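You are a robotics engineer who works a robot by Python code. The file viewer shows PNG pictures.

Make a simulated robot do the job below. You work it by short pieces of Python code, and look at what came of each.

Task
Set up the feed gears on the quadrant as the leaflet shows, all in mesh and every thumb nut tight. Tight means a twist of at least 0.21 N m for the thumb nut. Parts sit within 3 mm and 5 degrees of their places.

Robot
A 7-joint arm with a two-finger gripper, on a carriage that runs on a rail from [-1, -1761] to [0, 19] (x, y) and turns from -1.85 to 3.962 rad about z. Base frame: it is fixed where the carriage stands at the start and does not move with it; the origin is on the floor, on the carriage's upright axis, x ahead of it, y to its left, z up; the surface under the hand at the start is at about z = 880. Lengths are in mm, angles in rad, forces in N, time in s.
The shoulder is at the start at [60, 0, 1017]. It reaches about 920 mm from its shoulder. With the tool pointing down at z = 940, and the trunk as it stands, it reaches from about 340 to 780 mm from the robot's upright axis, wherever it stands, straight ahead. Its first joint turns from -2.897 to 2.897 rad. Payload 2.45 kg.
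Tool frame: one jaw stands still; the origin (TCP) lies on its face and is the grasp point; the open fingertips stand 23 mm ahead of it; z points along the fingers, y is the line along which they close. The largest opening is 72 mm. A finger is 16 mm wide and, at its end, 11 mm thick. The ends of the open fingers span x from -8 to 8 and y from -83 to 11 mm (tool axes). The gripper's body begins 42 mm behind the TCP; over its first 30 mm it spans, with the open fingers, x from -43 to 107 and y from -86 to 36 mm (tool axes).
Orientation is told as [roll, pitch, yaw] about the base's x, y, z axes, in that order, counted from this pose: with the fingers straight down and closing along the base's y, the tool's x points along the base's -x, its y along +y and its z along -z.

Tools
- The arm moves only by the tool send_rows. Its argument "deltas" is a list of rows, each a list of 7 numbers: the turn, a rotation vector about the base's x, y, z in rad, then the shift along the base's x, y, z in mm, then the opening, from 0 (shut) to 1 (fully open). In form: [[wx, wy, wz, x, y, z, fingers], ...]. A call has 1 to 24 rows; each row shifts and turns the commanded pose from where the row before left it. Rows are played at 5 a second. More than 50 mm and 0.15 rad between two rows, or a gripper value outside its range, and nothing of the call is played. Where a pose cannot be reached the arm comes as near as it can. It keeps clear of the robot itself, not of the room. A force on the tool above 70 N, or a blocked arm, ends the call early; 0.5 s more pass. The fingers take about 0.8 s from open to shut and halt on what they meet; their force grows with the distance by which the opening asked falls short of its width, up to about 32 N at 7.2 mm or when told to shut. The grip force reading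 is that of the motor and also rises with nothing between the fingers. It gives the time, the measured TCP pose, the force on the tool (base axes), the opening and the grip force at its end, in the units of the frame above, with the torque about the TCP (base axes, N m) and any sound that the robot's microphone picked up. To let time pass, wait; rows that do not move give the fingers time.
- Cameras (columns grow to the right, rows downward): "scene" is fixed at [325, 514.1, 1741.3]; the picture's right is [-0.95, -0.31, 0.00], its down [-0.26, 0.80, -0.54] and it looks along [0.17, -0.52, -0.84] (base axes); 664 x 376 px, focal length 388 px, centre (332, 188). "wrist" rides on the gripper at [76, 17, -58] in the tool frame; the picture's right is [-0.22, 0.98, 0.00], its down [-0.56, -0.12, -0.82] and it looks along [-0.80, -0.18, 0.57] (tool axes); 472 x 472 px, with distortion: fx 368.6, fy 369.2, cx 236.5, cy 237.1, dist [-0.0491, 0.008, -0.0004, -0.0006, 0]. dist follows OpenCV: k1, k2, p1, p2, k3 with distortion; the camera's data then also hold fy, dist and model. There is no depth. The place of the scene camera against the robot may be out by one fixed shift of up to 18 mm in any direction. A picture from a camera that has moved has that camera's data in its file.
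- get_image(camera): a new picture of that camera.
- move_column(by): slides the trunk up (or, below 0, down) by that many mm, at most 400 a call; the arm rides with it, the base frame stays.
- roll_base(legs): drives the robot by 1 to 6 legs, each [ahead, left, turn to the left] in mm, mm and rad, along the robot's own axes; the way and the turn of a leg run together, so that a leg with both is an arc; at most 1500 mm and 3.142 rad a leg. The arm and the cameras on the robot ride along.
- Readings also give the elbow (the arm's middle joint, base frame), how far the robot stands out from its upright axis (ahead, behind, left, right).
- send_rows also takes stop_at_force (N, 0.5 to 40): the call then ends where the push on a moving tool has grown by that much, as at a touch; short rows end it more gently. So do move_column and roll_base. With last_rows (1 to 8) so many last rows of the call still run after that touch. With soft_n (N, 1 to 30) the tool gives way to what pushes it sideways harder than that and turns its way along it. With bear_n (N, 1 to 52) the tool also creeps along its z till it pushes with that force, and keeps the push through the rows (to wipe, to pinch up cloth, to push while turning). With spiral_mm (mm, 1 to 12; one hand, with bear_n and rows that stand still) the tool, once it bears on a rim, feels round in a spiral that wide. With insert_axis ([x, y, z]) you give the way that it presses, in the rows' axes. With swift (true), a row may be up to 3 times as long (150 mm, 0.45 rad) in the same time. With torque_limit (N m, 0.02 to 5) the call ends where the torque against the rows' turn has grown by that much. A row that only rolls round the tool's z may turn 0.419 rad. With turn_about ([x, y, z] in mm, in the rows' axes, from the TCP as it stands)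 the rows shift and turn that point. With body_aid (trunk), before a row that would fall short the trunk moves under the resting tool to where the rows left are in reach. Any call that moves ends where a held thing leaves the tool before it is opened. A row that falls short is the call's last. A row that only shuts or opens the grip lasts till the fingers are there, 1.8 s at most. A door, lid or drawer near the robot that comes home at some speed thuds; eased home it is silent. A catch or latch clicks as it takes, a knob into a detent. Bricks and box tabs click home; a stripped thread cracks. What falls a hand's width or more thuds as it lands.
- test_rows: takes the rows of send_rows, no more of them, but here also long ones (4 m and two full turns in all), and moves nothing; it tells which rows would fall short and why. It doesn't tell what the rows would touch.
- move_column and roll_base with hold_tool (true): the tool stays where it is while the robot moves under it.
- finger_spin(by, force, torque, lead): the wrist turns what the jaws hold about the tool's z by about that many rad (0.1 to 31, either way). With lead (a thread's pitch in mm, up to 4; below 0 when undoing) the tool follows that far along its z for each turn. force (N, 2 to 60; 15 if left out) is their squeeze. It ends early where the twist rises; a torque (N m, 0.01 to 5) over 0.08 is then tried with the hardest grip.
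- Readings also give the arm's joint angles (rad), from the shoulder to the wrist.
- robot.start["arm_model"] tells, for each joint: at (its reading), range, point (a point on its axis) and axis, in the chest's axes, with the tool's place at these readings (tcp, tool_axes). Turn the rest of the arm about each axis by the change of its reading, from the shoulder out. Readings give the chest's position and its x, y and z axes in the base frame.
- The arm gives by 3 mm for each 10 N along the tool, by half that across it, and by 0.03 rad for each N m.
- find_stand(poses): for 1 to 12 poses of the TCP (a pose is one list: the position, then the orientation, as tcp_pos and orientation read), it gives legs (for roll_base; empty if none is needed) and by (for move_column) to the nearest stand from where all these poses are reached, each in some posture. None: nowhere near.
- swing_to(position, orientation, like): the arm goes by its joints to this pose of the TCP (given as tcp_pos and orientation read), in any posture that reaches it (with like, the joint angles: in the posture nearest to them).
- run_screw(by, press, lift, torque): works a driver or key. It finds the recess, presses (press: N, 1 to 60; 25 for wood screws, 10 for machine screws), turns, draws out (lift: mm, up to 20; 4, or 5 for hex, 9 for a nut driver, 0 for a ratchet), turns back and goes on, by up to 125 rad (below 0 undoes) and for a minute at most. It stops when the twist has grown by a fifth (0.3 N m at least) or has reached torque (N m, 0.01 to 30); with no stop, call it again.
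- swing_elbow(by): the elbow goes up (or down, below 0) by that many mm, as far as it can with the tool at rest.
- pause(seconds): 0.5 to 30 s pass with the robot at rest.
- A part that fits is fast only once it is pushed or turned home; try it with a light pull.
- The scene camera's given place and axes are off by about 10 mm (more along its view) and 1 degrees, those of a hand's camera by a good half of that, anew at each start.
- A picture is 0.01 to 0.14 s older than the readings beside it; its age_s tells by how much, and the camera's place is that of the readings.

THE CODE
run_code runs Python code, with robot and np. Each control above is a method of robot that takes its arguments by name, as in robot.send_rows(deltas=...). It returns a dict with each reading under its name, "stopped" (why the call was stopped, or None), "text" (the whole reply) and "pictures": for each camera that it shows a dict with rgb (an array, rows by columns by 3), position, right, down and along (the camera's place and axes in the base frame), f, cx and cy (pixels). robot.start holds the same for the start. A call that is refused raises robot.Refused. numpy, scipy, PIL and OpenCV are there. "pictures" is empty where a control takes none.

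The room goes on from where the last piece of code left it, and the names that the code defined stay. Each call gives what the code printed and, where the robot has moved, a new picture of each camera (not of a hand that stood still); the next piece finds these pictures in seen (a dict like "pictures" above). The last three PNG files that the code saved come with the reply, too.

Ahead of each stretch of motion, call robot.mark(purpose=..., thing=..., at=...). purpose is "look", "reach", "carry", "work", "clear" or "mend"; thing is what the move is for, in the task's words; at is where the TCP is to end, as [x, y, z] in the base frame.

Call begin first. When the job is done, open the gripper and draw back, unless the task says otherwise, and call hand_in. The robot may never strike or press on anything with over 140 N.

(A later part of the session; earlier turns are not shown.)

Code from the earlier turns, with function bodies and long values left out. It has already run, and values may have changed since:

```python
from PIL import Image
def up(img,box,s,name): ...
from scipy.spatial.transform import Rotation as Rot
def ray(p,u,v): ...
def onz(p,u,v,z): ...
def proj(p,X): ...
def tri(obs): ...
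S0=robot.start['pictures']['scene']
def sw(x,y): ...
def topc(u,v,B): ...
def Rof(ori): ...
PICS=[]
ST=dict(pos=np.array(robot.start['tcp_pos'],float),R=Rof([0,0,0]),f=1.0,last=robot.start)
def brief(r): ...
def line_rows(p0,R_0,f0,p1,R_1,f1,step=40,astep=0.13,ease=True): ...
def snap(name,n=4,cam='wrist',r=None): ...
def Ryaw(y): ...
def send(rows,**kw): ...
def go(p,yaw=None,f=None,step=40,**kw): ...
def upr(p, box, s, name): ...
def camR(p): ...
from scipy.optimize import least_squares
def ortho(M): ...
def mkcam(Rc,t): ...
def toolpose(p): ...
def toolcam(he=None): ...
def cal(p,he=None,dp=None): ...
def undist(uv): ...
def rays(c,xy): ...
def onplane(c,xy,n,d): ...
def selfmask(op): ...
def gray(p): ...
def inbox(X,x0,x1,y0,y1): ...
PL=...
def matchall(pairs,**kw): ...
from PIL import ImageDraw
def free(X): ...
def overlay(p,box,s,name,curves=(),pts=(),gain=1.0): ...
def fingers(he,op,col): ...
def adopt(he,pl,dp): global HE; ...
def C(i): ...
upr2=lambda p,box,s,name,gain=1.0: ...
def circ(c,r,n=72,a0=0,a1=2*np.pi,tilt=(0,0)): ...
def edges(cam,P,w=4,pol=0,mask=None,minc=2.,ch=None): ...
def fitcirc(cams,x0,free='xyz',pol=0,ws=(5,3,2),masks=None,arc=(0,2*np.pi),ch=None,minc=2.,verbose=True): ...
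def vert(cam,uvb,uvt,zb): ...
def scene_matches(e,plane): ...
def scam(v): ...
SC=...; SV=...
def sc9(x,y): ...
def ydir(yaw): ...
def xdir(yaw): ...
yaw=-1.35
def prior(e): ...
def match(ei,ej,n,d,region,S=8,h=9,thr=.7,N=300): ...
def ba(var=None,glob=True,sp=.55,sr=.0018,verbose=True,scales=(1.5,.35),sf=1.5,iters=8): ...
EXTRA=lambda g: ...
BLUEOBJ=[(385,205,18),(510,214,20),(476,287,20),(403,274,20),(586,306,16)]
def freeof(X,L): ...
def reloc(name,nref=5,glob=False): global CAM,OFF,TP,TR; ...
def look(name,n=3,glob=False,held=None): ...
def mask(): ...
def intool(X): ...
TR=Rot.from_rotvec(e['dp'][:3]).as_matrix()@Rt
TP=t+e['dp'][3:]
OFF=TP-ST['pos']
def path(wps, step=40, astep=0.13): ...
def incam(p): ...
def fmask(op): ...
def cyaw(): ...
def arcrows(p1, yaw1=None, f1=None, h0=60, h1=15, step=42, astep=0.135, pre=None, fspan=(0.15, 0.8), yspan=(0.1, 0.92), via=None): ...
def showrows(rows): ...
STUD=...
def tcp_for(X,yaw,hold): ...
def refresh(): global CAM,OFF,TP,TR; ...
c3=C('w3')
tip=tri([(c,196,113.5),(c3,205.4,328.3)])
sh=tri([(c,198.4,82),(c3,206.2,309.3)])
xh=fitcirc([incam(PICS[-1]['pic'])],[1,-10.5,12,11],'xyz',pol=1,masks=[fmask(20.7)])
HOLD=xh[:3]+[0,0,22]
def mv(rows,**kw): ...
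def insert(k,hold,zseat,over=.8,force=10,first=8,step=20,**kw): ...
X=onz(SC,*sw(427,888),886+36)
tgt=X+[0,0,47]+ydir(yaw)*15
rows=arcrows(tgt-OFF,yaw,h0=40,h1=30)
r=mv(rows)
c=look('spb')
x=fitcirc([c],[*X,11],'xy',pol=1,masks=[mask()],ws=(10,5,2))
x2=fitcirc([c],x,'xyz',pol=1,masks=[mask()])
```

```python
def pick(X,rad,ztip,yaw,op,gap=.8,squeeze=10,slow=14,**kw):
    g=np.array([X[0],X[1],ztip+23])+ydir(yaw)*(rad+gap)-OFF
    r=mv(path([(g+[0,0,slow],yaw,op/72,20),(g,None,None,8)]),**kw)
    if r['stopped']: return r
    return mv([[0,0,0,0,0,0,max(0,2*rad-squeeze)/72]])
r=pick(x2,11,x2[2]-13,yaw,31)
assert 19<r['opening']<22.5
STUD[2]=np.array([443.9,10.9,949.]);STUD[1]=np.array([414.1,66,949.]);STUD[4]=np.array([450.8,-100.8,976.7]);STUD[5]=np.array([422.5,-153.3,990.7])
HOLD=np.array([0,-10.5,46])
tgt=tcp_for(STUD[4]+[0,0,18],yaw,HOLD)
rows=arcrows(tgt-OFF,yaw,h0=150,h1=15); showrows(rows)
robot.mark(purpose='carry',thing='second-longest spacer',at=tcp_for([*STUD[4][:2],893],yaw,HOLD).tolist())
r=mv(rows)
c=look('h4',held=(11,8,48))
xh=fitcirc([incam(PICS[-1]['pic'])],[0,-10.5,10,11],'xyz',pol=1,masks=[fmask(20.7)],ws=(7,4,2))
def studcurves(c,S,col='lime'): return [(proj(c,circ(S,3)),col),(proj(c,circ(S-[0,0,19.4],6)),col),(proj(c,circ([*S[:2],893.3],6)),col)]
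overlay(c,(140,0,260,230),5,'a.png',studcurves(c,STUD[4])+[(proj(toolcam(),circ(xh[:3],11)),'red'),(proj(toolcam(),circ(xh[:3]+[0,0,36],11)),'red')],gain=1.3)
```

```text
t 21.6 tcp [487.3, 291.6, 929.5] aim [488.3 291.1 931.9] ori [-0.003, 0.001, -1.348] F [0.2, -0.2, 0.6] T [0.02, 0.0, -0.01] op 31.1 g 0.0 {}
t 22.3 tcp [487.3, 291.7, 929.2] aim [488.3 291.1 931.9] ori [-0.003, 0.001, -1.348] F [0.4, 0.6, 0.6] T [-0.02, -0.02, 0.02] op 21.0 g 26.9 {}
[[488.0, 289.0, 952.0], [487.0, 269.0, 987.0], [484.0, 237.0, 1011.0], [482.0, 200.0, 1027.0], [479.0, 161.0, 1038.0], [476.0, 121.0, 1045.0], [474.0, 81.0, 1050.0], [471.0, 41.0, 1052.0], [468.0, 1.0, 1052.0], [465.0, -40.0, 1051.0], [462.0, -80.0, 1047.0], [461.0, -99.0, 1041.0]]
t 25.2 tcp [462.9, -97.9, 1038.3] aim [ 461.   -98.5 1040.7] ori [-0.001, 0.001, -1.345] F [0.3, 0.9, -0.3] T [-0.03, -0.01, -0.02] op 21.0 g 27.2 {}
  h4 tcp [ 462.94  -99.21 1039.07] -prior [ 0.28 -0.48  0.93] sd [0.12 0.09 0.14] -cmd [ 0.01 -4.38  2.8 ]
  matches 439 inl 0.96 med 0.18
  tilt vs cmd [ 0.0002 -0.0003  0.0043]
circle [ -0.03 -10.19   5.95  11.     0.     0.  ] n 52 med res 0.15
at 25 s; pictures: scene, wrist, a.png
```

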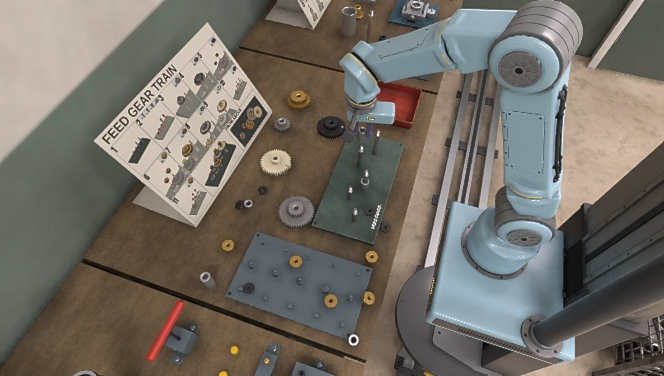

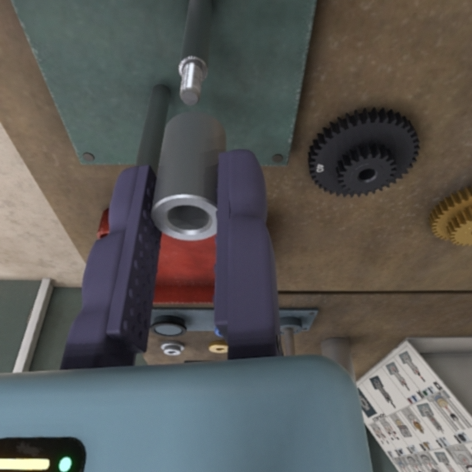

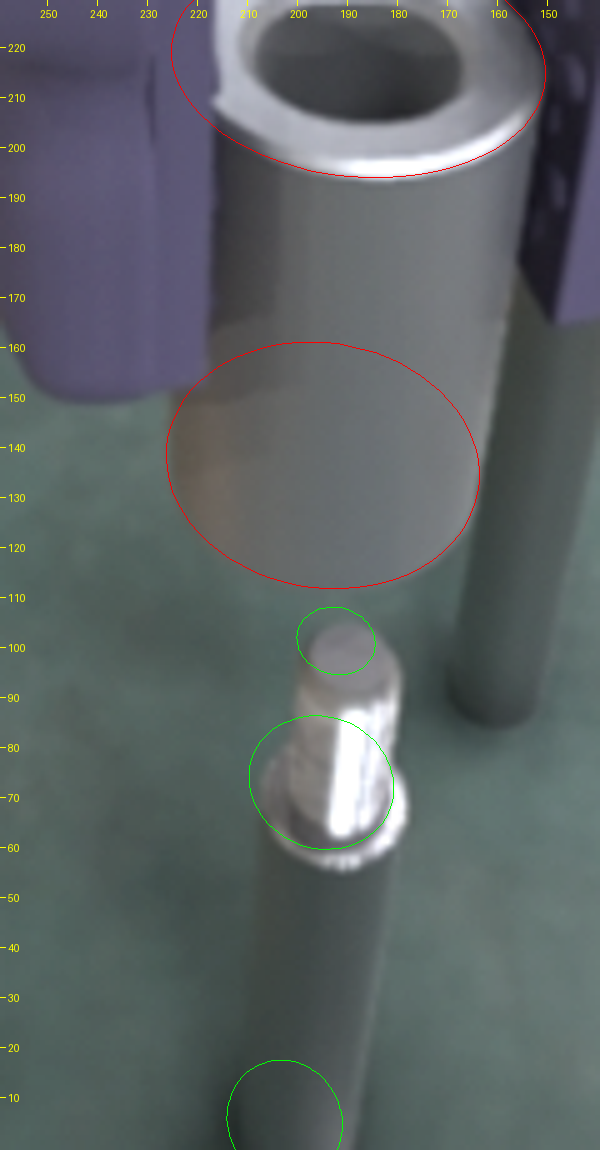

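```python
def fitstud(c,S,m=None,ws=(6,3,2),free='xy'):
    a=np.arctan2(*(c['position']-S)[[1,0]])
    return fitcirc([c],[S[0],S[1],S[2]-19.4,6],free,pol=1,masks=[m],ws=ws,arc=(a-1.9,a+1.9),minc=4)
print('check stud3',fitstud(C('h3'),STUD[3])[:3], fitstud(C('h3'),STUD[3],free='xyz')[:3])
s=fitstud(c,STUD[4]); fitstud(c,s[:3]+[0,0,19.4],free='xyz')
print(onz(c,190.1,98.3,976.7))
STUD[4][:2]=s[:2]
HOLD=xh[:3]+[0,0,36]
print(intool(STUD[4]))
r=insert(4,HOLD,893.3,over=-2.5)
```

```text
circle [418.05 -39.33 943.3    6.     0.     0.  ] n 72 med res 0.14
circle [417.9  -40.47 941.34   6.     0.     0.  ] n 72 med res 0.1
check stud3 [418.0498374  -39.33131075 943.3       ] [417.90069644 -40.46850231 941.34314883]
circle [449.96 -99.27 957.3    6.     0.     0.  ] n 69 med res 0.1
circle [449.9  -99.64 956.61   6.     0.     0.  ] n 68 med res 0.1
[450.06825134 -99.44573999 976.7       ]
[  2.8326853  -12.68457355  62.36616713]
corr [-3.07  2.24  0.  ] dz -101.3
t 29.6 tcp [458.5, -96.3, 937.8] aim [459.9 -97.  937.8] ori [0.0, -0.001, -1.345] F [3.5, -0.8, 0.0] T [0.01, -0.02, 0.03] op 21.0 g 27.2 {}
at 30 s; pictures: scene, wrist
```

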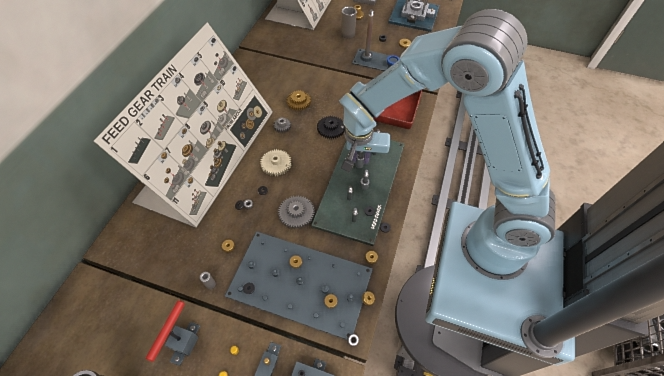

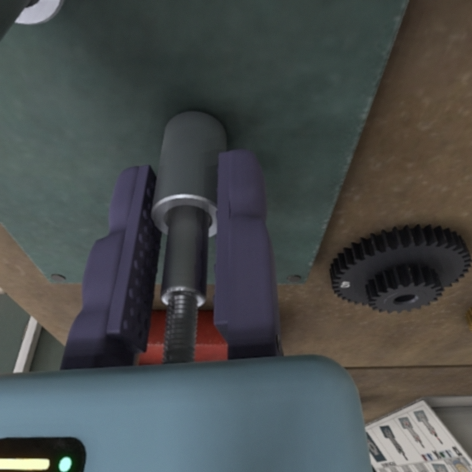

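```python
def release(op,up,thing,side=2.5):
    yw=cyaw()
    robot.mark(purpose='clear',thing=thing,at=(ST['pos']+OFF+[0,0,up]).tolist())
    rows=[[0,0,0,*(ydir(yw)*.5),op/72],[0,0,0,*(ydir(yw)*(side-.5)),op/72]]
    n=int(np.ceil(up/40)); w=np.r_[.5,np.ones(n)]; w=w/w.sum()*up
    if up<=20: w=[up]
    return mv(rows+[[0,0,0,0,0,float(a),op/72] for a in w])
c=look('seat4',held=(11,-45,46))
release(34,64,'second-longest spacer')
X=onz(SC,*sw(62,826),879+50); print(X)
tgt=X+[0,0,45]+ydir(yaw)*15
robot.mark(purpose='reach',thing='longest spacer',at=(X+[0,0,11]+ydir(yaw)*12).tolist())
rows=arcrows(tgt-OFF,yaw,h0=30,h1=40); showrows(rows)
t=robot.test_rows(deltas=[[float(v) for v in q] for q in rows+[[0,0,0,0,0,-35,.4]]])['text']; print(t)
assert 'every' in t
r=mv(rows)
c=look('spl')
x=fitcirc([c],[*X,11],'xy',pol=1,masks=[mask()],ws=(12,5,2)); x2=fitcirc([c],x,'xyz',pol=1,masks=[mask()])
overlay(c,(100,0,300,200),5,'a.png',[(proj(c,circ(x2[:3],11)),'lime'),(proj(c,circ(x2[:3]-[0,0,50],11)),'lime')],gain=1.2)
```

```text
seat4 tcp [459.69 -95.83 938.28] -prior [1.09 0.32 1.07] sd [0.04 0.04 0.05] -cmd [-0.18 -3.24  3.32]
  matches 570 inl 0.94 med 0.23
  tilt vs cmd [-0.0025 -0.002   0.0047]
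t 31.3 tcp [460.8, -93.3, 1001.8] aim [ 462.1  -95.3 1002.3] ori [0.0, -0.001, -1.345] F [0.5, -0.5, -0.7] T [0.0, -0.04, -0.02] op 33.5 g 0.1 {}
[673.66819237 323.24395833 929.        ]
[[470.0, -80.0, 1011.0], [490.0, -44.0, 1015.0], [509.0, -8.0, 1017.0], [528.0, 28.0, 1017.0], [547.0, 64.0, 1017.0], [567.0, 100.0, 1015.0], [586.0, 135.0, 1013.0], [605.0, 171.0, 1010.0], [624.0, 207.0, 1007.0], [643.0, 243.0, 1002.0], [662.0, 278.0, 996.0], [681.0, 313.0, 986.0], [688.0, 327.0, 974.0]]
every row is in reach
t 34.4 tcp [689.1, 327.7, 973.6] aim [688.3 326.5 974. ] ori [0.0, -0.001, -1.345] F [0.3, -0.3, 1.2] T [0.0, 0.02, 0.0] op 33.5 g 0.1 {}
  spl tcp [688.07 327.2  972.55] -prior [-0.57  0.02 -1.39] sd [0.23 0.18 0.25] -cmd [-0.41 -2.56  1.87]
  matches 128 inl 0.92 med 0.21
  tilt vs cmd [-0.0023  0.0009  0.0034]
circle [675.03 322.33 929.    11.     0.     0.  ] n 67 med res 0.37
circle [675.54 323.96 931.03  11.     0.     0.  ] n 63 med res 0.07
at 34 s; pictures: scene, wrist, a.png
```

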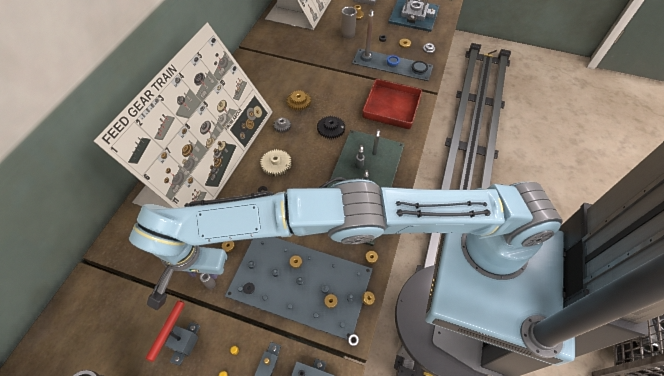

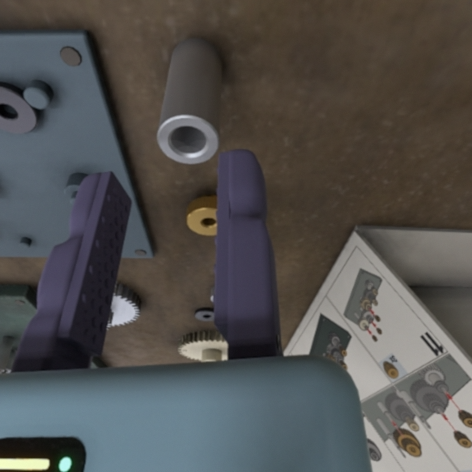

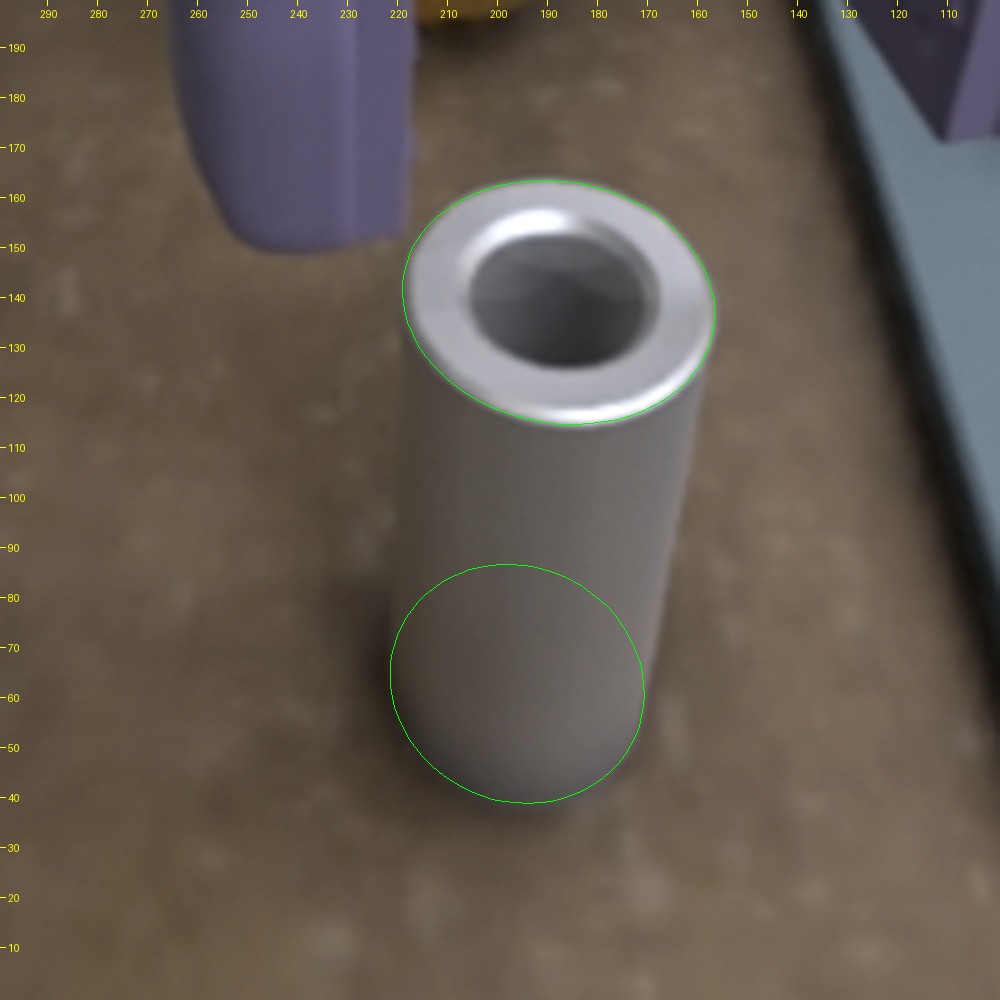

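```python
up(S0['rgb'],(130,285,230,376),8,'a.png')
print(vert(SC,(181,342),(166,330),885))
for z in(920,940,960): print(z,onz(SC,181,302,z).round(),onz(SC,150,359,z).round())
```

```text
(array([669.60824756, 455.90157437, 885.        ]), array([669.0933302 , 453.14541008, 981.01129231]))
920 [698. 388. 920.] [696. 506. 920.]
940 [689. 391. 940.] [687. 506. 940.]
960 [680. 394. 960.] [678. 506. 960.]
at 34 s; pictures: a.png
```

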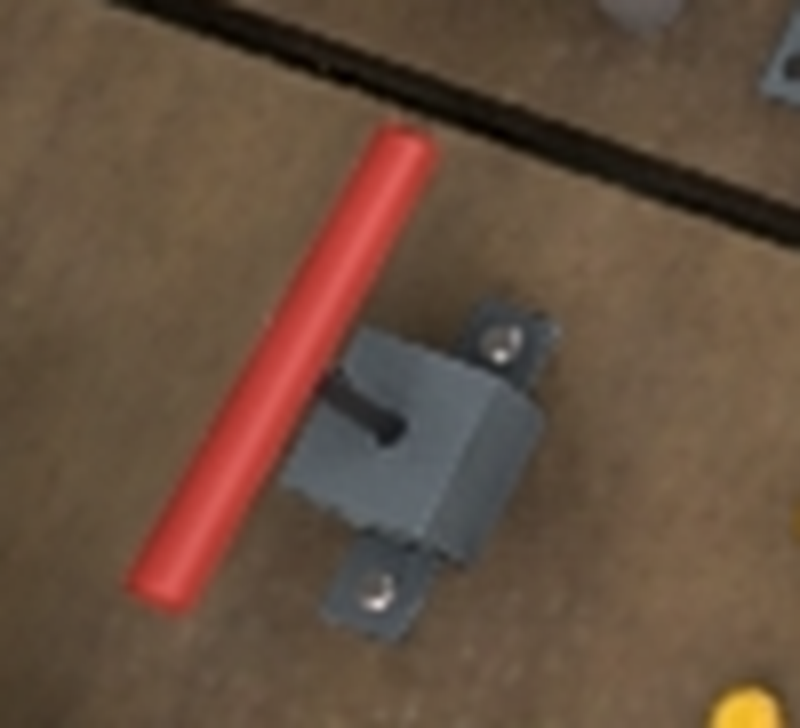

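```python
f8=lambda x,y:(130+x/8-.44,285+y/8-.44)
b=(onz(SC,*f8(502,343),885)+onz(SC,*f8(377,591),885))/2
bb,tt=vert(SC,proj(SC,b)[0],f8(285,367),885); print(bb,tt)
E1=onz(SC,*f8(410,138),tt[2]);E2=onz(SC,*f8(160,597),tt[2]); print(E1,E2)
X=np.array([675.3,323.1,930.])
for yw in(-1.35,-1.6,-1.75,-1.9):
    t=np.array([X[0],X[1],941])+ydir(yw)*12
    print(yw,((E1-t)@Ryaw(yw)).round(),((E1+(E2-E1)*.3-t)@Ryaw(yw)).round())
sc=dict(SC); sc['rgb']=robot.get_image(camera='scene')['pictures']['scene']['rgb']
im=Image.fromarray(sc['rgb'][215:345,115:245]).resize((1040,1040),Image.BICUBIC); d=ImageDraw.Draw(im)
for z in(-42,-72):
    q=proj(sc,TP+np.array([[-43,-86,z],[107,-86,z],[107,36,z],[-43,36,z],[-43,-86,z]])@TR.T); d.line([tuple((v+.5-[115,215])*8) for v in q],fill='lime')
im.save('a.png')
```

```text
[661.79863541 454.48473495 885.        ] [662.03983955 455.80415701 998.96737397]
[662.5907464  400.32248647 998.96737397] [661.4146681  507.31307792 998.96737397]
-1.35 [ 78.  -7. -58.] [110.  -1. -58.]
-1.6 [ 77. -27. -58.] [109. -28. -58.]
-1.75 [ 74. -38. -58.] [105. -44. -58.]
-1.9 [ 69. -49. -58.] [ 99. -60. -58.]
at 34 s; pictures: a.png
```

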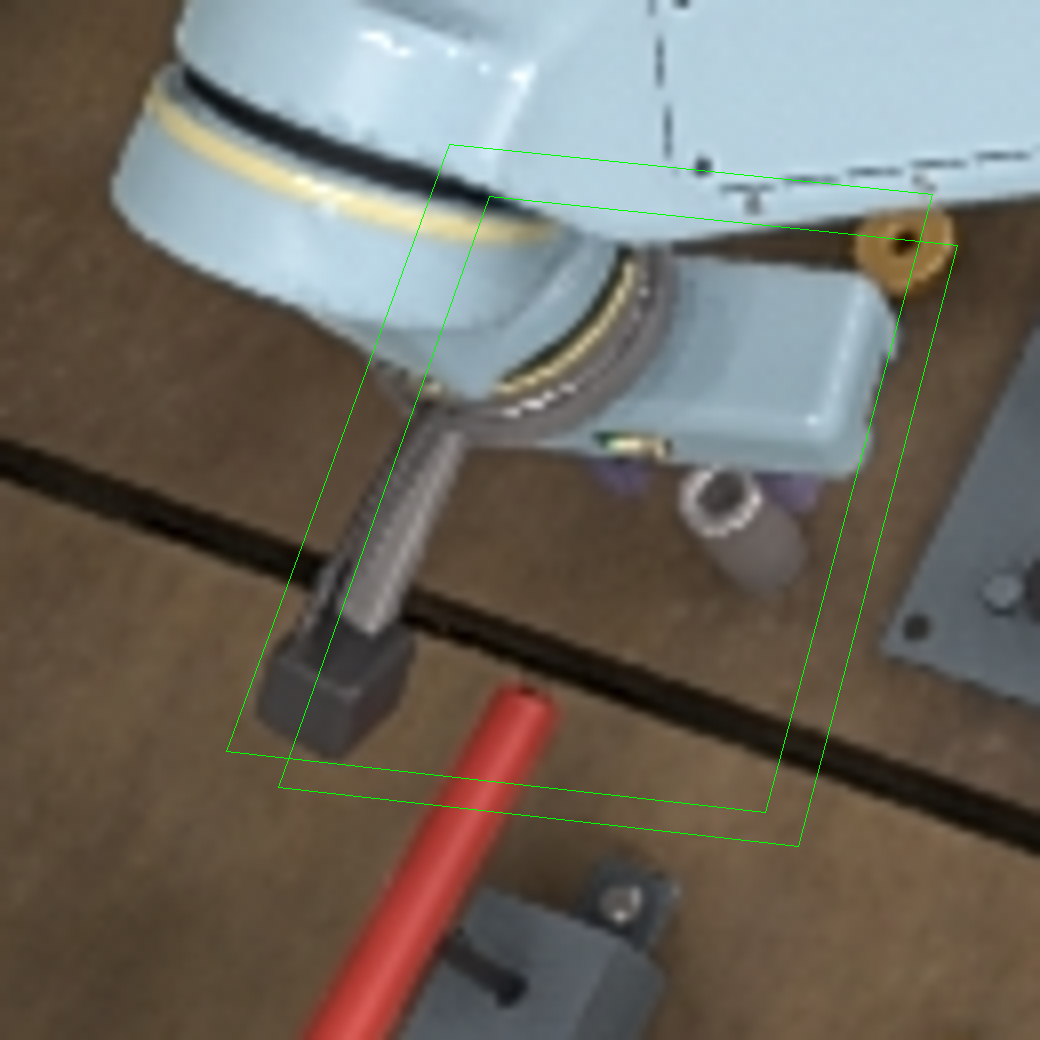

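```python
yaw=-1.75
h=X+[0,0,23+10]+ydir(yaw)*13.5-OFF
g=np.array([X[0],X[1],918.5+23])+ydir(yaw)*11.7-OFF
r=mv(path([(h,yaw,31/72,20),(g+[0,0,12],None,None,10),(g,None,None,7)]))
assert not r['stopped'] and np.linalg.norm(r['contact_force'])<3
r=mv([[0,0,0,0,0,0,12/72]])
assert 19<r['opening']<22.5
HOLD=np.array([0,-10.5,61.])
STUD[5][:2]=onz(C('h4'),160.3,92.5,893.3)[:2]; print(STUD[5])
tgt=tcp_for(STUD[5]+[0,0,17],yaw,HOLD)
rows=arcrows(tgt-OFF,yaw,h0=170,h1=25,pre=[(ST['pos']+[0,0,12],None)]); showrows(rows)
robot.mark(purpose='carry',thing='longest spacer',at=tcp_for([*STUD[5][:2],893],yaw,HOLD).tolist())
r=mv(rows)
c=look('h5',held=(11,8,63))
xh=fitcirc([incam(PICS[-1]['pic'])],[0,-10.5,11,11],'xyz',pol=1,masks=[fmask(20.7)],ws=(9,4,2))
s=fitstud(c,STUD[5],ws=(8,3,2)); fitstud(c,s[:3]+[0,0,19.4],free='xyz')
overlay(c,(140,0,260,230),5,'a.png',studcurves(c,s[:3]+[0,0,19.4])+[(proj(toolcam(),circ(xh[:3],11)),'red'),(proj(toolcam(),circ(xh[:3]+[0,0,50],11)),'red')],gain=1.3)
```

```text
t 36.2 tcp [685.1, 321.3, 942.9] aim [686.8 321.  941.5] ori [-0.001, -0.002, -1.75] F [-0.1, -0.2, 0.1] T [0.03, -0.06, 0.0] op 31.7 g 0.1 {}
t 37.0 tcp [685.1, 321.2, 942.8] aim [686.8 321.  941.5] ori [-0.001, -0.002, -1.75] F [-0.8, 1.1, -0.3] T [0.03, 0.0, 0.0] op 20.6 g 29.0 {}
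[ 421.55264854 -152.54897606  990.7       ]
[[687.0, 321.0, 953.0], [686.0, 319.0, 973.0], [676.0, 301.0, 1007.0], [662.0, 274.0, 1032.0], [645.0, 242.0, 1049.0], [627.0, 209.0, 1061.0], [608.0, 175.0, 1070.0], [590.0, 140.0, 1077.0], [571.0, 106.0, 1082.0], [553.0, 71.0, 1085.0], [534.0, 36.0, 1087.0], [515.0, 1.0, 1088.0], [496.0, -34.0, 1088.0], [477.0, -69.0, 1086.0], [459.0, -104.0, 1083.0], [440.0, -139.0, 1077.0], [432.0, -154.0, 1069.0]]
t 40.9 tcp [429.1, -155.1, 1070.6] aim [ 431.9 -154.4 1068.7] ori [0.001, -0.002, -1.75] F [-1.4, 0.4, -0.8] T [0.0, -0.02, 0.05] op 20.6 g 28.9 {}
  h5 tcp [ 430.06 -155.41 1069.98] -prior [ 0.21 -0.21 -0.35] sd [0.25 0.2  0.16] -cmd [-2.23 -3.56  3.15]
  matches 244 inl 0.98 med 0.15
  tilt vs cmd [-0.002  -0.0002  0.0006]
circle [  1.21 -10.41  11.13  11.     0.     0.  ] n 49 med res 0.14
circle [ 421.85 -152.22  971.3     6.      0.      0.  ] n 56 med res 0.15
circle [ 420.11 -155.    964.61    6.      0.      0.  ] n 64 med res 0.11
at 41 s; pictures: scene, wrist, a.png
```

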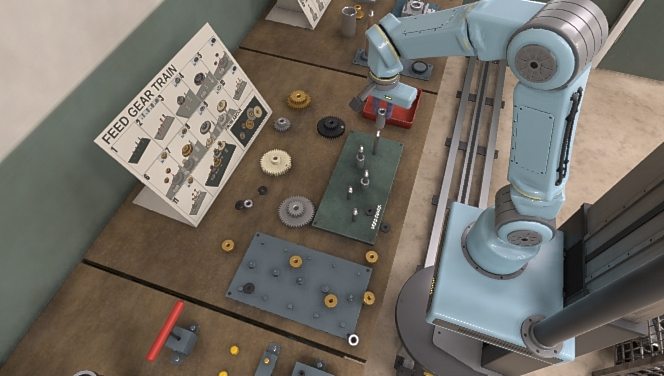

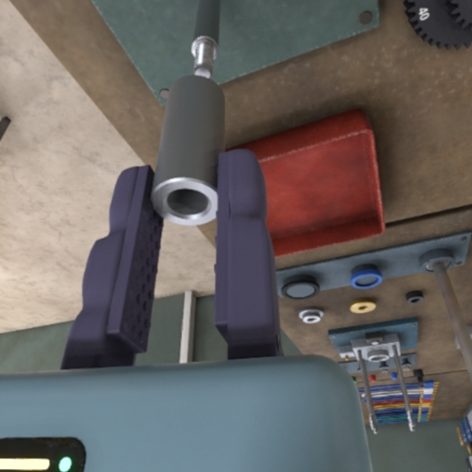

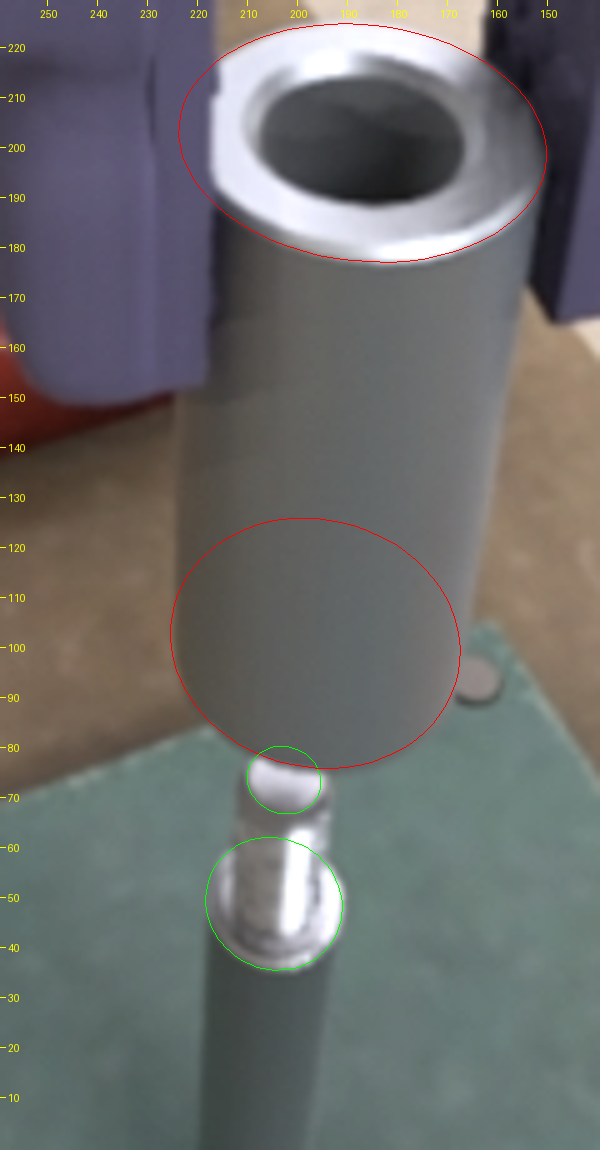

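```python
STUD[5][:2]=[421.75,-152.35]
HOLD=xh[:3]+[0,0,50]
r=insert(5,HOLD,893.3,over=-.5)
```

```text
corr [1.7  0.14 0.  ] dz -115.0
t 46.0 tcp [430.0, -154.7, 955.1] aim [ 431.8 -155.3  954.9] ori [-0.001, -0.001, -1.754] F [1.0, -0.1, 6.4] T [0.04, 0.01, 0.0] op 20.6 g 28.6 {}
at 46 s; pictures: scene, wrist
```

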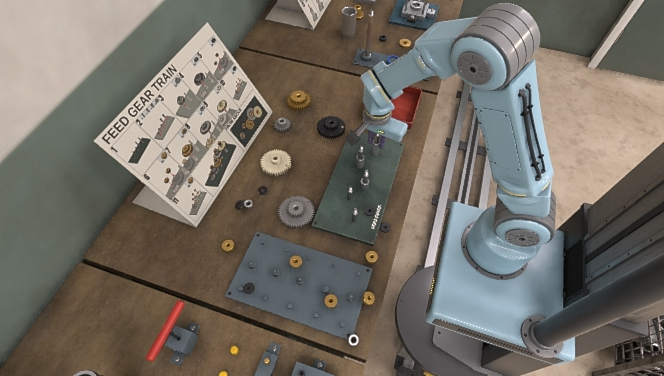

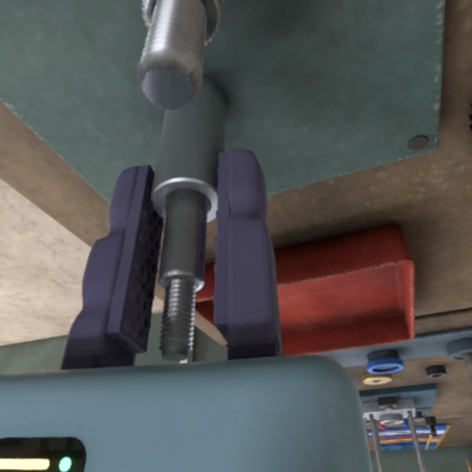

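```python
c=look('seat5',held=(11,-45,63))
SA=snap('sc',8,'scene'); 
up(SA['rgb'],(280,280,390,376),10,'a.png')
overlay(C('spc'),(0,0,110,110),8,'b.png',gain=1.3)
for q in[(310,370),(270,358),(298,368),(325,372)]: print(onz(SC,*q,890).round())
```

```text
seat5 tcp [ 431.86 -155.14  955.6 ] -prior [ 1.6   0.43 -0.1 ] sd [0.06 0.05 0.05] -cmd [-2.13 -3.42  3.82]
  matches 407 inl 0.93 med 0.26
  tilt vs cmd [-0.0026  0.0005 -0.0013]
[396. 419. 890.]
[481. 424. 890.]
[420. 423. 890.]
[366. 412. 890.]
at 46 s; pictures: a.png, b.png
```

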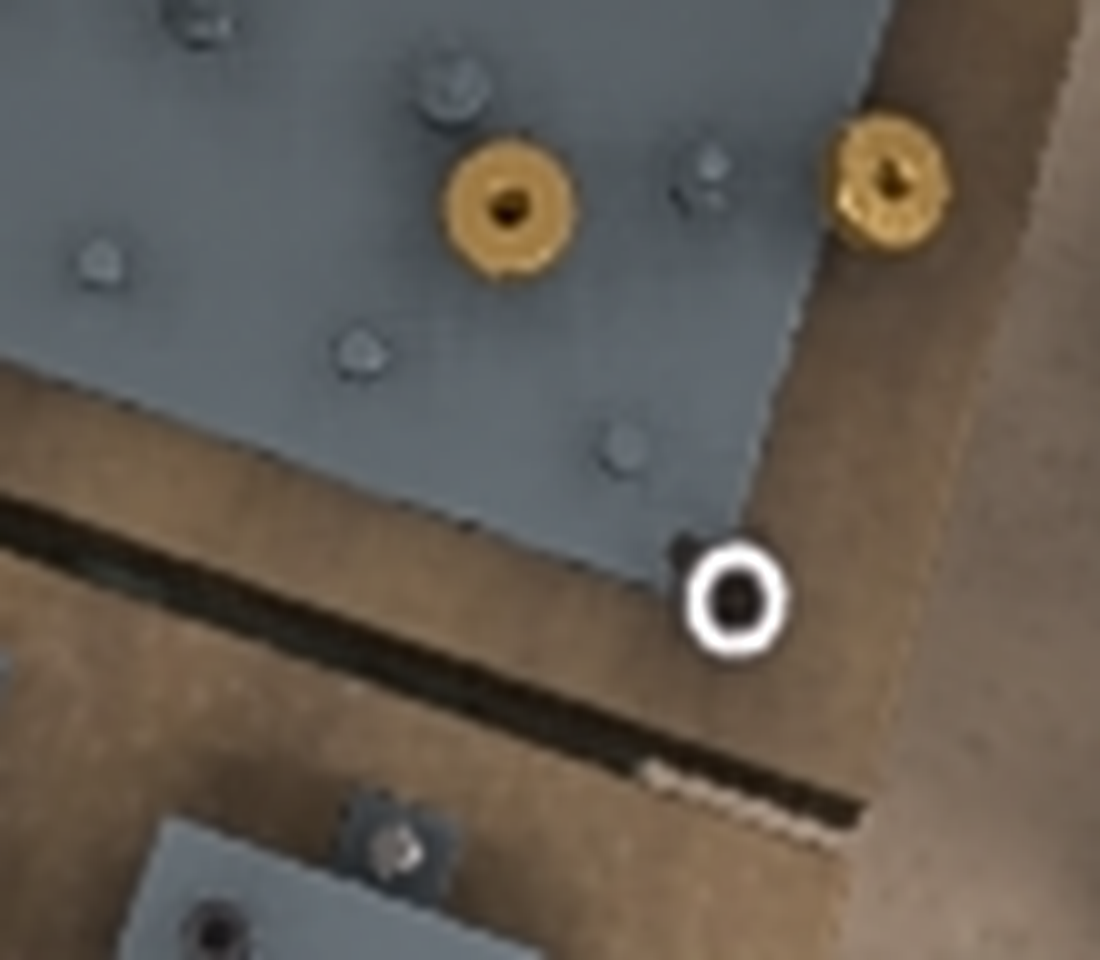

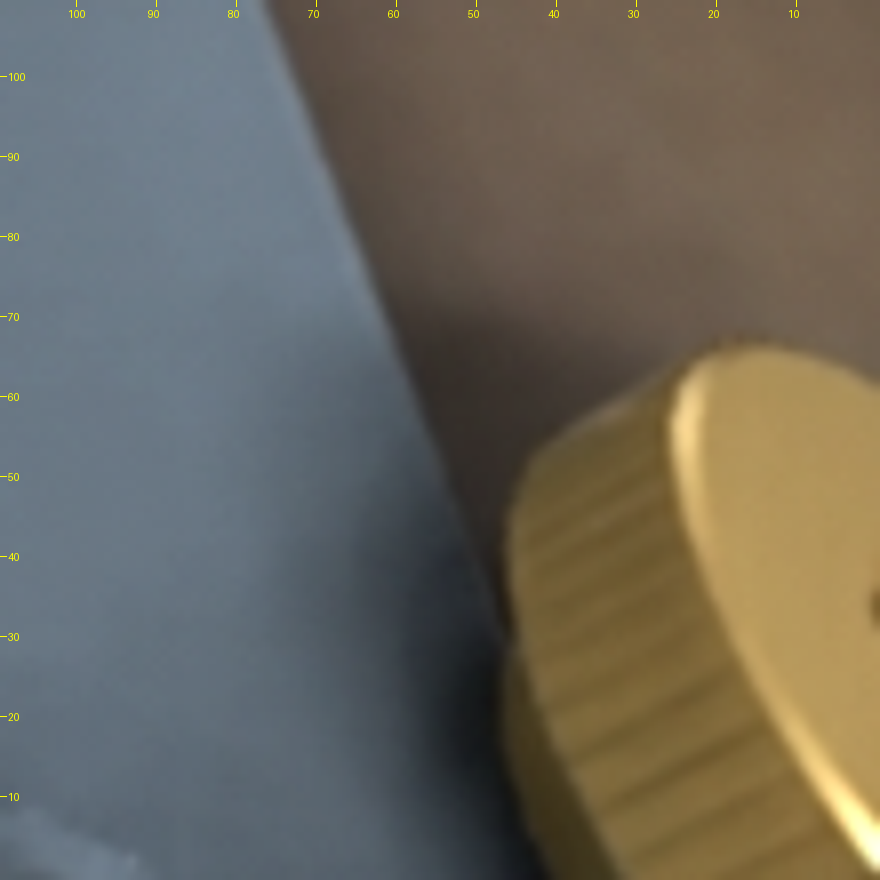

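```python
release(36,66,'longest spacer')
robot.mark(purpose='reach',thing='short spacer',at=[335,335,905])
yaw=-2.8
rows=arcrows(np.array([385,318,985])-OFF,yaw,40/72,h0=25,h1=40); showrows(rows)
t=robot.test_rows(deltas=[[float(v) for v in q] for q in rows])['text']; print(t)
assert 'every' in t
r=mv(rows); print(r['joint angles'],r["joints allow a turn about the tool's z of"])
BLUEOBJ[:]=[(510,214,20),(403,274,20),(586,306,16),(385,205,14),(476,287,14)]
c=look('spd1',glob=True)
overlay(c,(0,0,472,360),2,'a.png',gain=1.1)
```

```text
t 48.1 tcp [435.6, -154.3, 1020.6] aim [ 434.3 -155.6 1021.6] ori [-0.001, -0.002, -1.754] F [0.5, -0.1, 0.1] T [0.0, 0.01, -0.01] op 35.8 g 0.1 {}
[[432.0, -138.0, 1029.0], [428.0, -97.0, 1032.0], [424.0, -57.0, 1032.0], [420.0, -17.0, 1032.0], [416.0, 24.0, 1031.0], [411.0, 64.0, 1029.0], [407.0, 104.0, 1026.0], [403.0, 144.0, 1023.0], [399.0, 184.0, 1019.0], [395.0, 224.0, 1014.0], [391.0, 264.0, 1008.0], [387.0, 303.0, 997.0], [385.0, 318.0, 985.0]]
every row is in reach
t 51.2 tcp [385.2, 317.2, 982.7] aim [385. 318. 985.] ori [-0.002, -0.001, -2.799] F [-0.4, -0.6, -0.3] T [0.0, 0.01, -0.01] op 39.3 g 0.0 {}
[-1.271, 0.503, -0.66, 1.95, 0.157, 0.965, 2.927] [1.92, -6.283]
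he [-0.0068 -0.0038 -0.0147  5.7675  4.4415 -2.2546] sd [0.0006 0.0006 0.0009 0.2599 0.2741 0.4232] 
planes [879.16 893.1  888.94] [0.48 0.48 0.55] finger res [-2.9  0.7  0.5 -0.2  2.4  0.7]
  w3 tcp [ 438.33  214.01 1031.53] -prior [ 0.5   0.56 -0.26] sd [0.22 0.21 0.23] -cmd [-1.67 -0.99  1.53]
  spc tcp [398.55 211.75 953.22] -prior [-0.66 -0.01 -0.73] sd [0.22 0.22 0.2 ] -cmd [-2.45 -1.62  0.12]
  spc_grip tcp [397.94 210.82 920.78] -prior [-0.34 -0.11  0.66] sd [0.22 0.23 0.19] -cmd [-1.4  -1.64  1.76]
  h3 tcp [ 427.83  -40.71 1013.64] -prior [ 0.71 -0.08 -0.62] sd [0.2  0.19 0.19] -cmd [-2.09 -1.96  1.08]
  seat3 tcp [428.4  -37.58 928.57] -prior [-0.16 -0.46  0.11] sd [0.2  0.2  0.18] -cmd [-1.94 -3.35  2.04]
  spb tcp [489.79 290.97 971.24] -prior [ 1.42 -0.04  0.92] sd [0.3  0.31 0.27] -cmd [-1.97 -3.65  4.39]
  h4 tcp [ 462.62  -99.2  1038.9 ] -prior [-0.04 -0.47  0.76] sd [0.21 0.2  0.2 ] -cmd [-0.31 -4.37  2.63]
  seat4 tcp [459.26 -95.93 938.21] -prior [0.67 0.22 0.99] sd [0.2  0.2  0.17] -cmd [-0.6  -3.34  3.25]
  spl tcp [688.05 327.12 972.48] -prior [-0.59 -0.07 -1.46] sd [0.34 0.33 0.29] -cmd [-0.43 -2.65  1.81]
  h5 tcp [ 429.69 -155.3  1069.97] -prior [-0.16 -0.1  -0.36] sd [0.31 0.3  0.23] -cmd [-2.61 -3.44  3.15]
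  seat5 tcp [ 431.26 -155.11  955.57] -prior [ 1.    0.46 -0.13] sd [0.26 0.25 0.17] -cmd [-2.73 -3.39  3.79]
  spd1 tcp [384.24 317.34 982.95] -prior [-0.34  0.69 -0.18] sd [0.44 0.44 0.43] -cmd [-2.9  -4.08  1.77]
  matches 3755 inl 0.93 med 0.19
  tilt vs cmd [ 0.0014  0.0014 -0.0007]
at 51 s; pictures: scene, wrist, a.png
```

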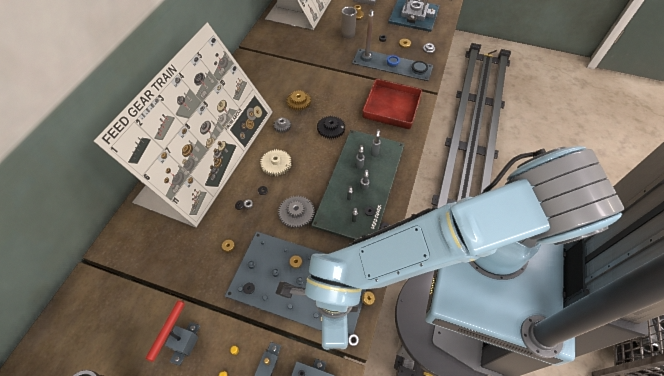

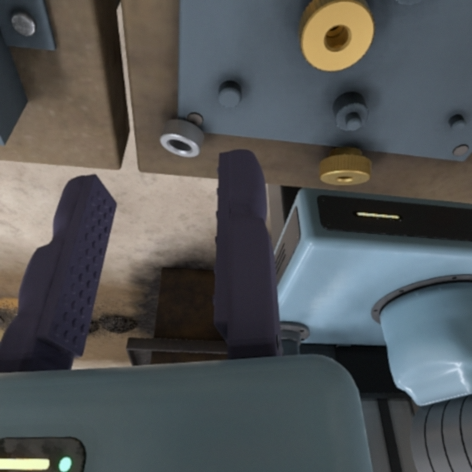

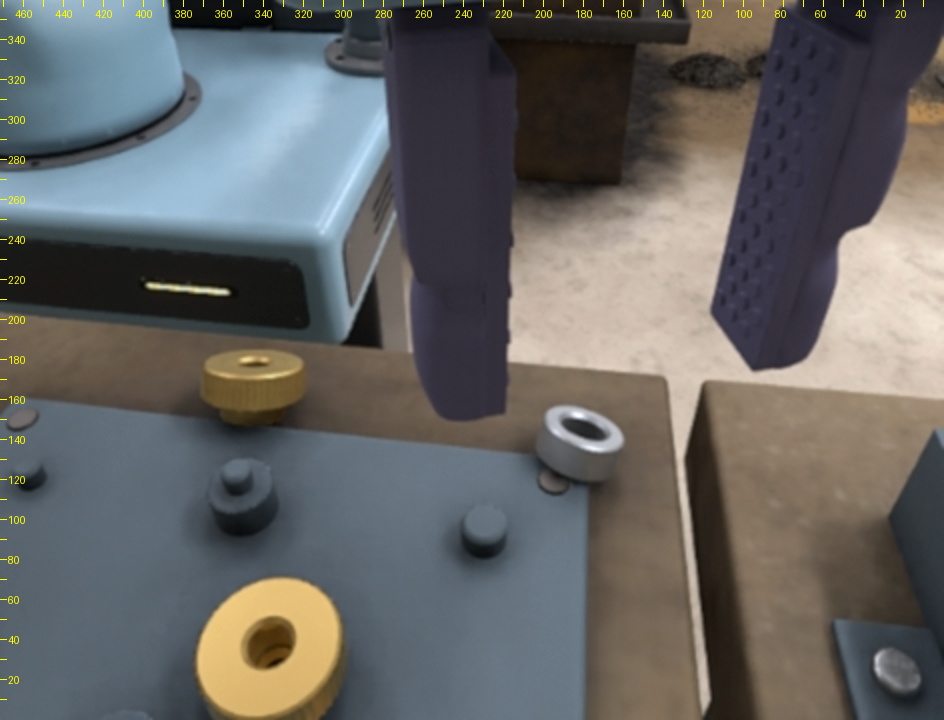

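```python
SV=SV; 
M=np.array(sum([scene_matches(e,k) for e in PICS for k in PL],[]))
s=least_squares(lambda v:np.r_[(proj(scam(v),M[:,:3])-M[:,3:]).ravel(),v[:3]/.02*.3,v[3:]/12*.3],SV,loss='cauchy',f_scale=.3); SV=s.x; SC=scam(SV); print(len(M),SV.round(4),np.median(np.abs(s.fun)))
SCA=dict(SC); SCA['rgb']=SA['rgb']
X,_=tri([(c,180.5,145),(SC,280+736/10-.45,280+599/10-.45)]); print(X,_)
def axis(x): return Rot.from_rotvec([x[4],x[5],0]).apply([0,0,1])
def tiltinfo(x): 
    a=axis(x); return 'tilt %.1f deg toward az %.1f'%(np.degrees(np.arccos(a[2])),np.degrees(np.arctan2(a[1],a[0])))
xd=fitcirc([c],[*X,10.8,-.1,-.35],'ab',pol=1,ws=(4,3,2)); print(tiltinfo(xd))
xd=fitcirc([c],xd,'xyzab',pol=1,ws=(3,2)); print(tiltinfo(xd))
xd2=fitcirc([c,SCA],xd,'xyzrab',pol=1,ws=(2,2)); print(tiltinfo(xd2))
def cyl(c,x,L,col='lime',r2=None): return [(proj(c,circ(x[:3],x[3],tilt=x[4:6])),col),(proj(c,circ(x[:3]-axis(x)*L,r2 or x[3],tilt=x[4:6])),col)]
overlay(c,(150,105,215,170),14,'a.png',cyl(c,xd,8)+[(proj(c,circ(xd[:3],6.8,tilt=xd[4:])),'red')],gain=1.1)
overlay(c,(310,135,385,195),12,'b.png',gain=1.1)
```

```text
494 [-0.0033  0.0117  0.0143  3.8504  4.474   1.7952] 0.2188073762746825
[332.47549443 335.98889867 890.81954786] [0.53, 0.53]
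circle [332.48 335.99 890.82  10.8   -0.2   -0.39] n 71 med res 0.45
tilt 24.8 deg toward az 153.1
circle [332.13 336.07 891.21  10.8   -0.2   -0.33] n 72 med res 0.09
tilt 21.9 deg toward az 148.8
circle [332.4  336.13 891.5   10.77  -0.2   -0.33] n 144 med res 0.15
tilt 22.0 deg toward az 148.4
at 51 s; pictures: a.png, b.png
```

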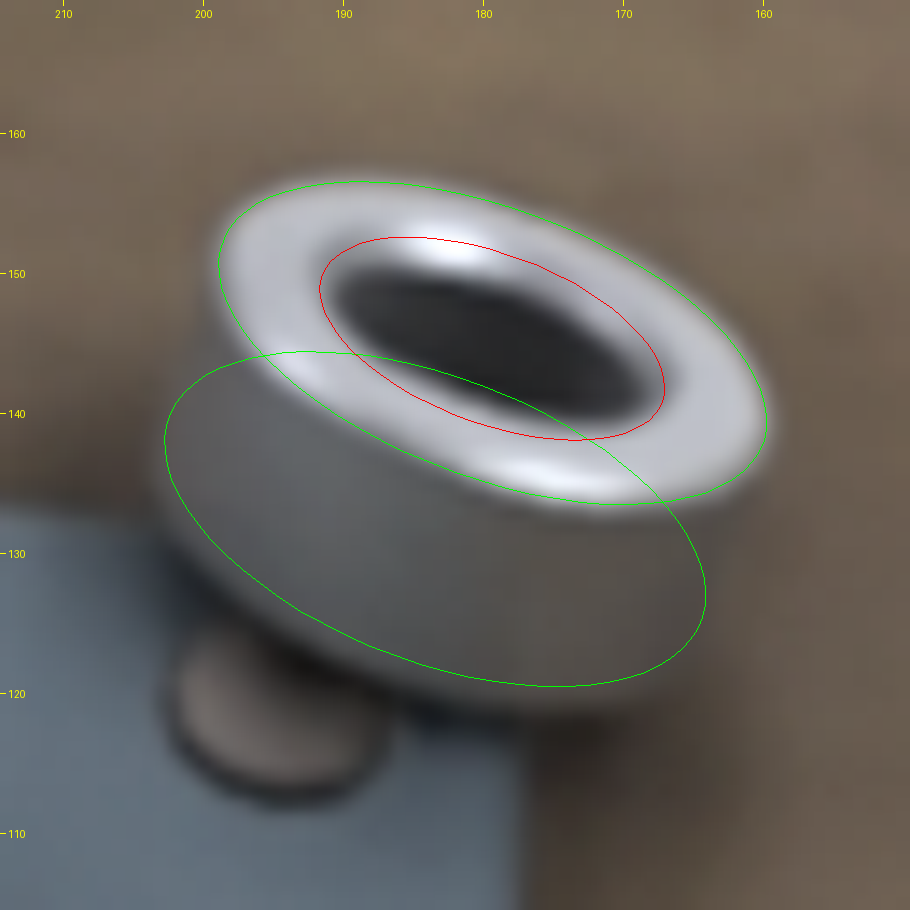

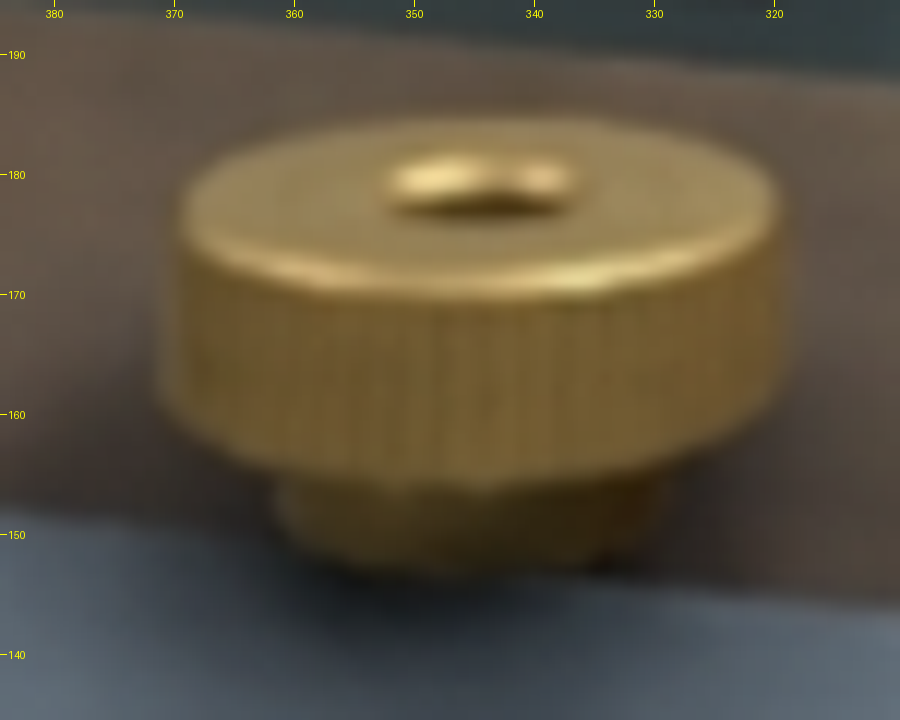

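```python
Xn,_=tri([(c,344.5,178.5),(SC,280+889/10-.45,280+179/10-.45)]); print(Xn,_)
xn=fitcirc([c],[*Xn,13.6,0,-.35],'xyrab',pol=0,ws=(3,2),ch=[1,0,-1]); print(tiltinfo(xn))
print('block base corner',onz(c,25,100,880), vert(c,(25,100),(0,143),880))
def Rtilt(ax,xaz):
    z=-np.asarray(ax,float); x=np.array([np.cos(xaz),np.sin(xaz),0]); x=x-z*(x@z); x/=np.linalg.norm(x); return np.stack([x,np.cross(z,x),z],1)
xd=(xd+xd2)/2; ad=axis(xd); Rd=Rtilt(ad,np.arctan2(-ad[1],-ad[0]))
hov=xd[:3]-Rd@[0,-14.5,45]; print(hov)
def rowsR(p1,R1,f1,step=30,astep=.12,ease=True,p0=None,R_0=None,f0=None):
    return line_rows(ST['pos'] if p0 is None else p0,ST['R'] if R_0 is None else R_0,ST['f'] if f0 is None else f0,p1,R1,f1,step,astep,ease)
def test(rows):
    t=robot.test_rows(deltas=[[float(v) for v in q] for q in rows])['text']; print(t); return 'every' in t
midR=Ryaw(-3.4); mid=np.array([362,322,965.])-OFF
r1=rowsR(mid,midR,40/72); r2=rowsR(hov-OFF,Rd,32/72,p0=mid,R_0=midR,f0=40/72)
assert test(r1+r2+[[0,0,0,*(-ad*30),.4]])
r=mv(r1); print(r['joint angles'])
c=look('spd2')
overlay(c,(0,0,472,360),2,'a.png',gain=1.1)
```

```text
[326.4096879  242.8324934  898.07555085] [0.39, 0.39]
circle [327.22 242.82 898.08  13.84  -0.01  -0.46] n 69 med res 0.14
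tilt 26.4 deg toward az 178.8
block base corner [342.98356625 416.14607899 880.        ] (array([342.98356625, 416.14607899, 880.        ]), array([343.33025728, 416.61887749, 913.21479605]))
[310.37597498 332.47088635 933.10202525]
every row is in reach
t 53.0 tcp [363.2, 324.2, 965.7] aim [362. 322. 965.] ori [-0.003, 0.0, 2.881] F [0.3, 0.0, -0.4] T [0.01, 0.02, 0.01] op 39.3 g 0.1 {}
[-1.665, 0.815, -1.26, 2.007, 0.579, 1.243, 3.014]
  spd2 tcp [361.98 322.89 965.37] -prior [-0.67 -0.9  -0.43] sd [0.19 0.2  0.25] -cmd [-2.92 -3.19  2.14]
  matches 59 inl 0.73 med 0.43
  tilt vs cmd [ 0.0013  0.0003 -0.0018]
at 53 s; pictures: scene, wrist, a.png
```

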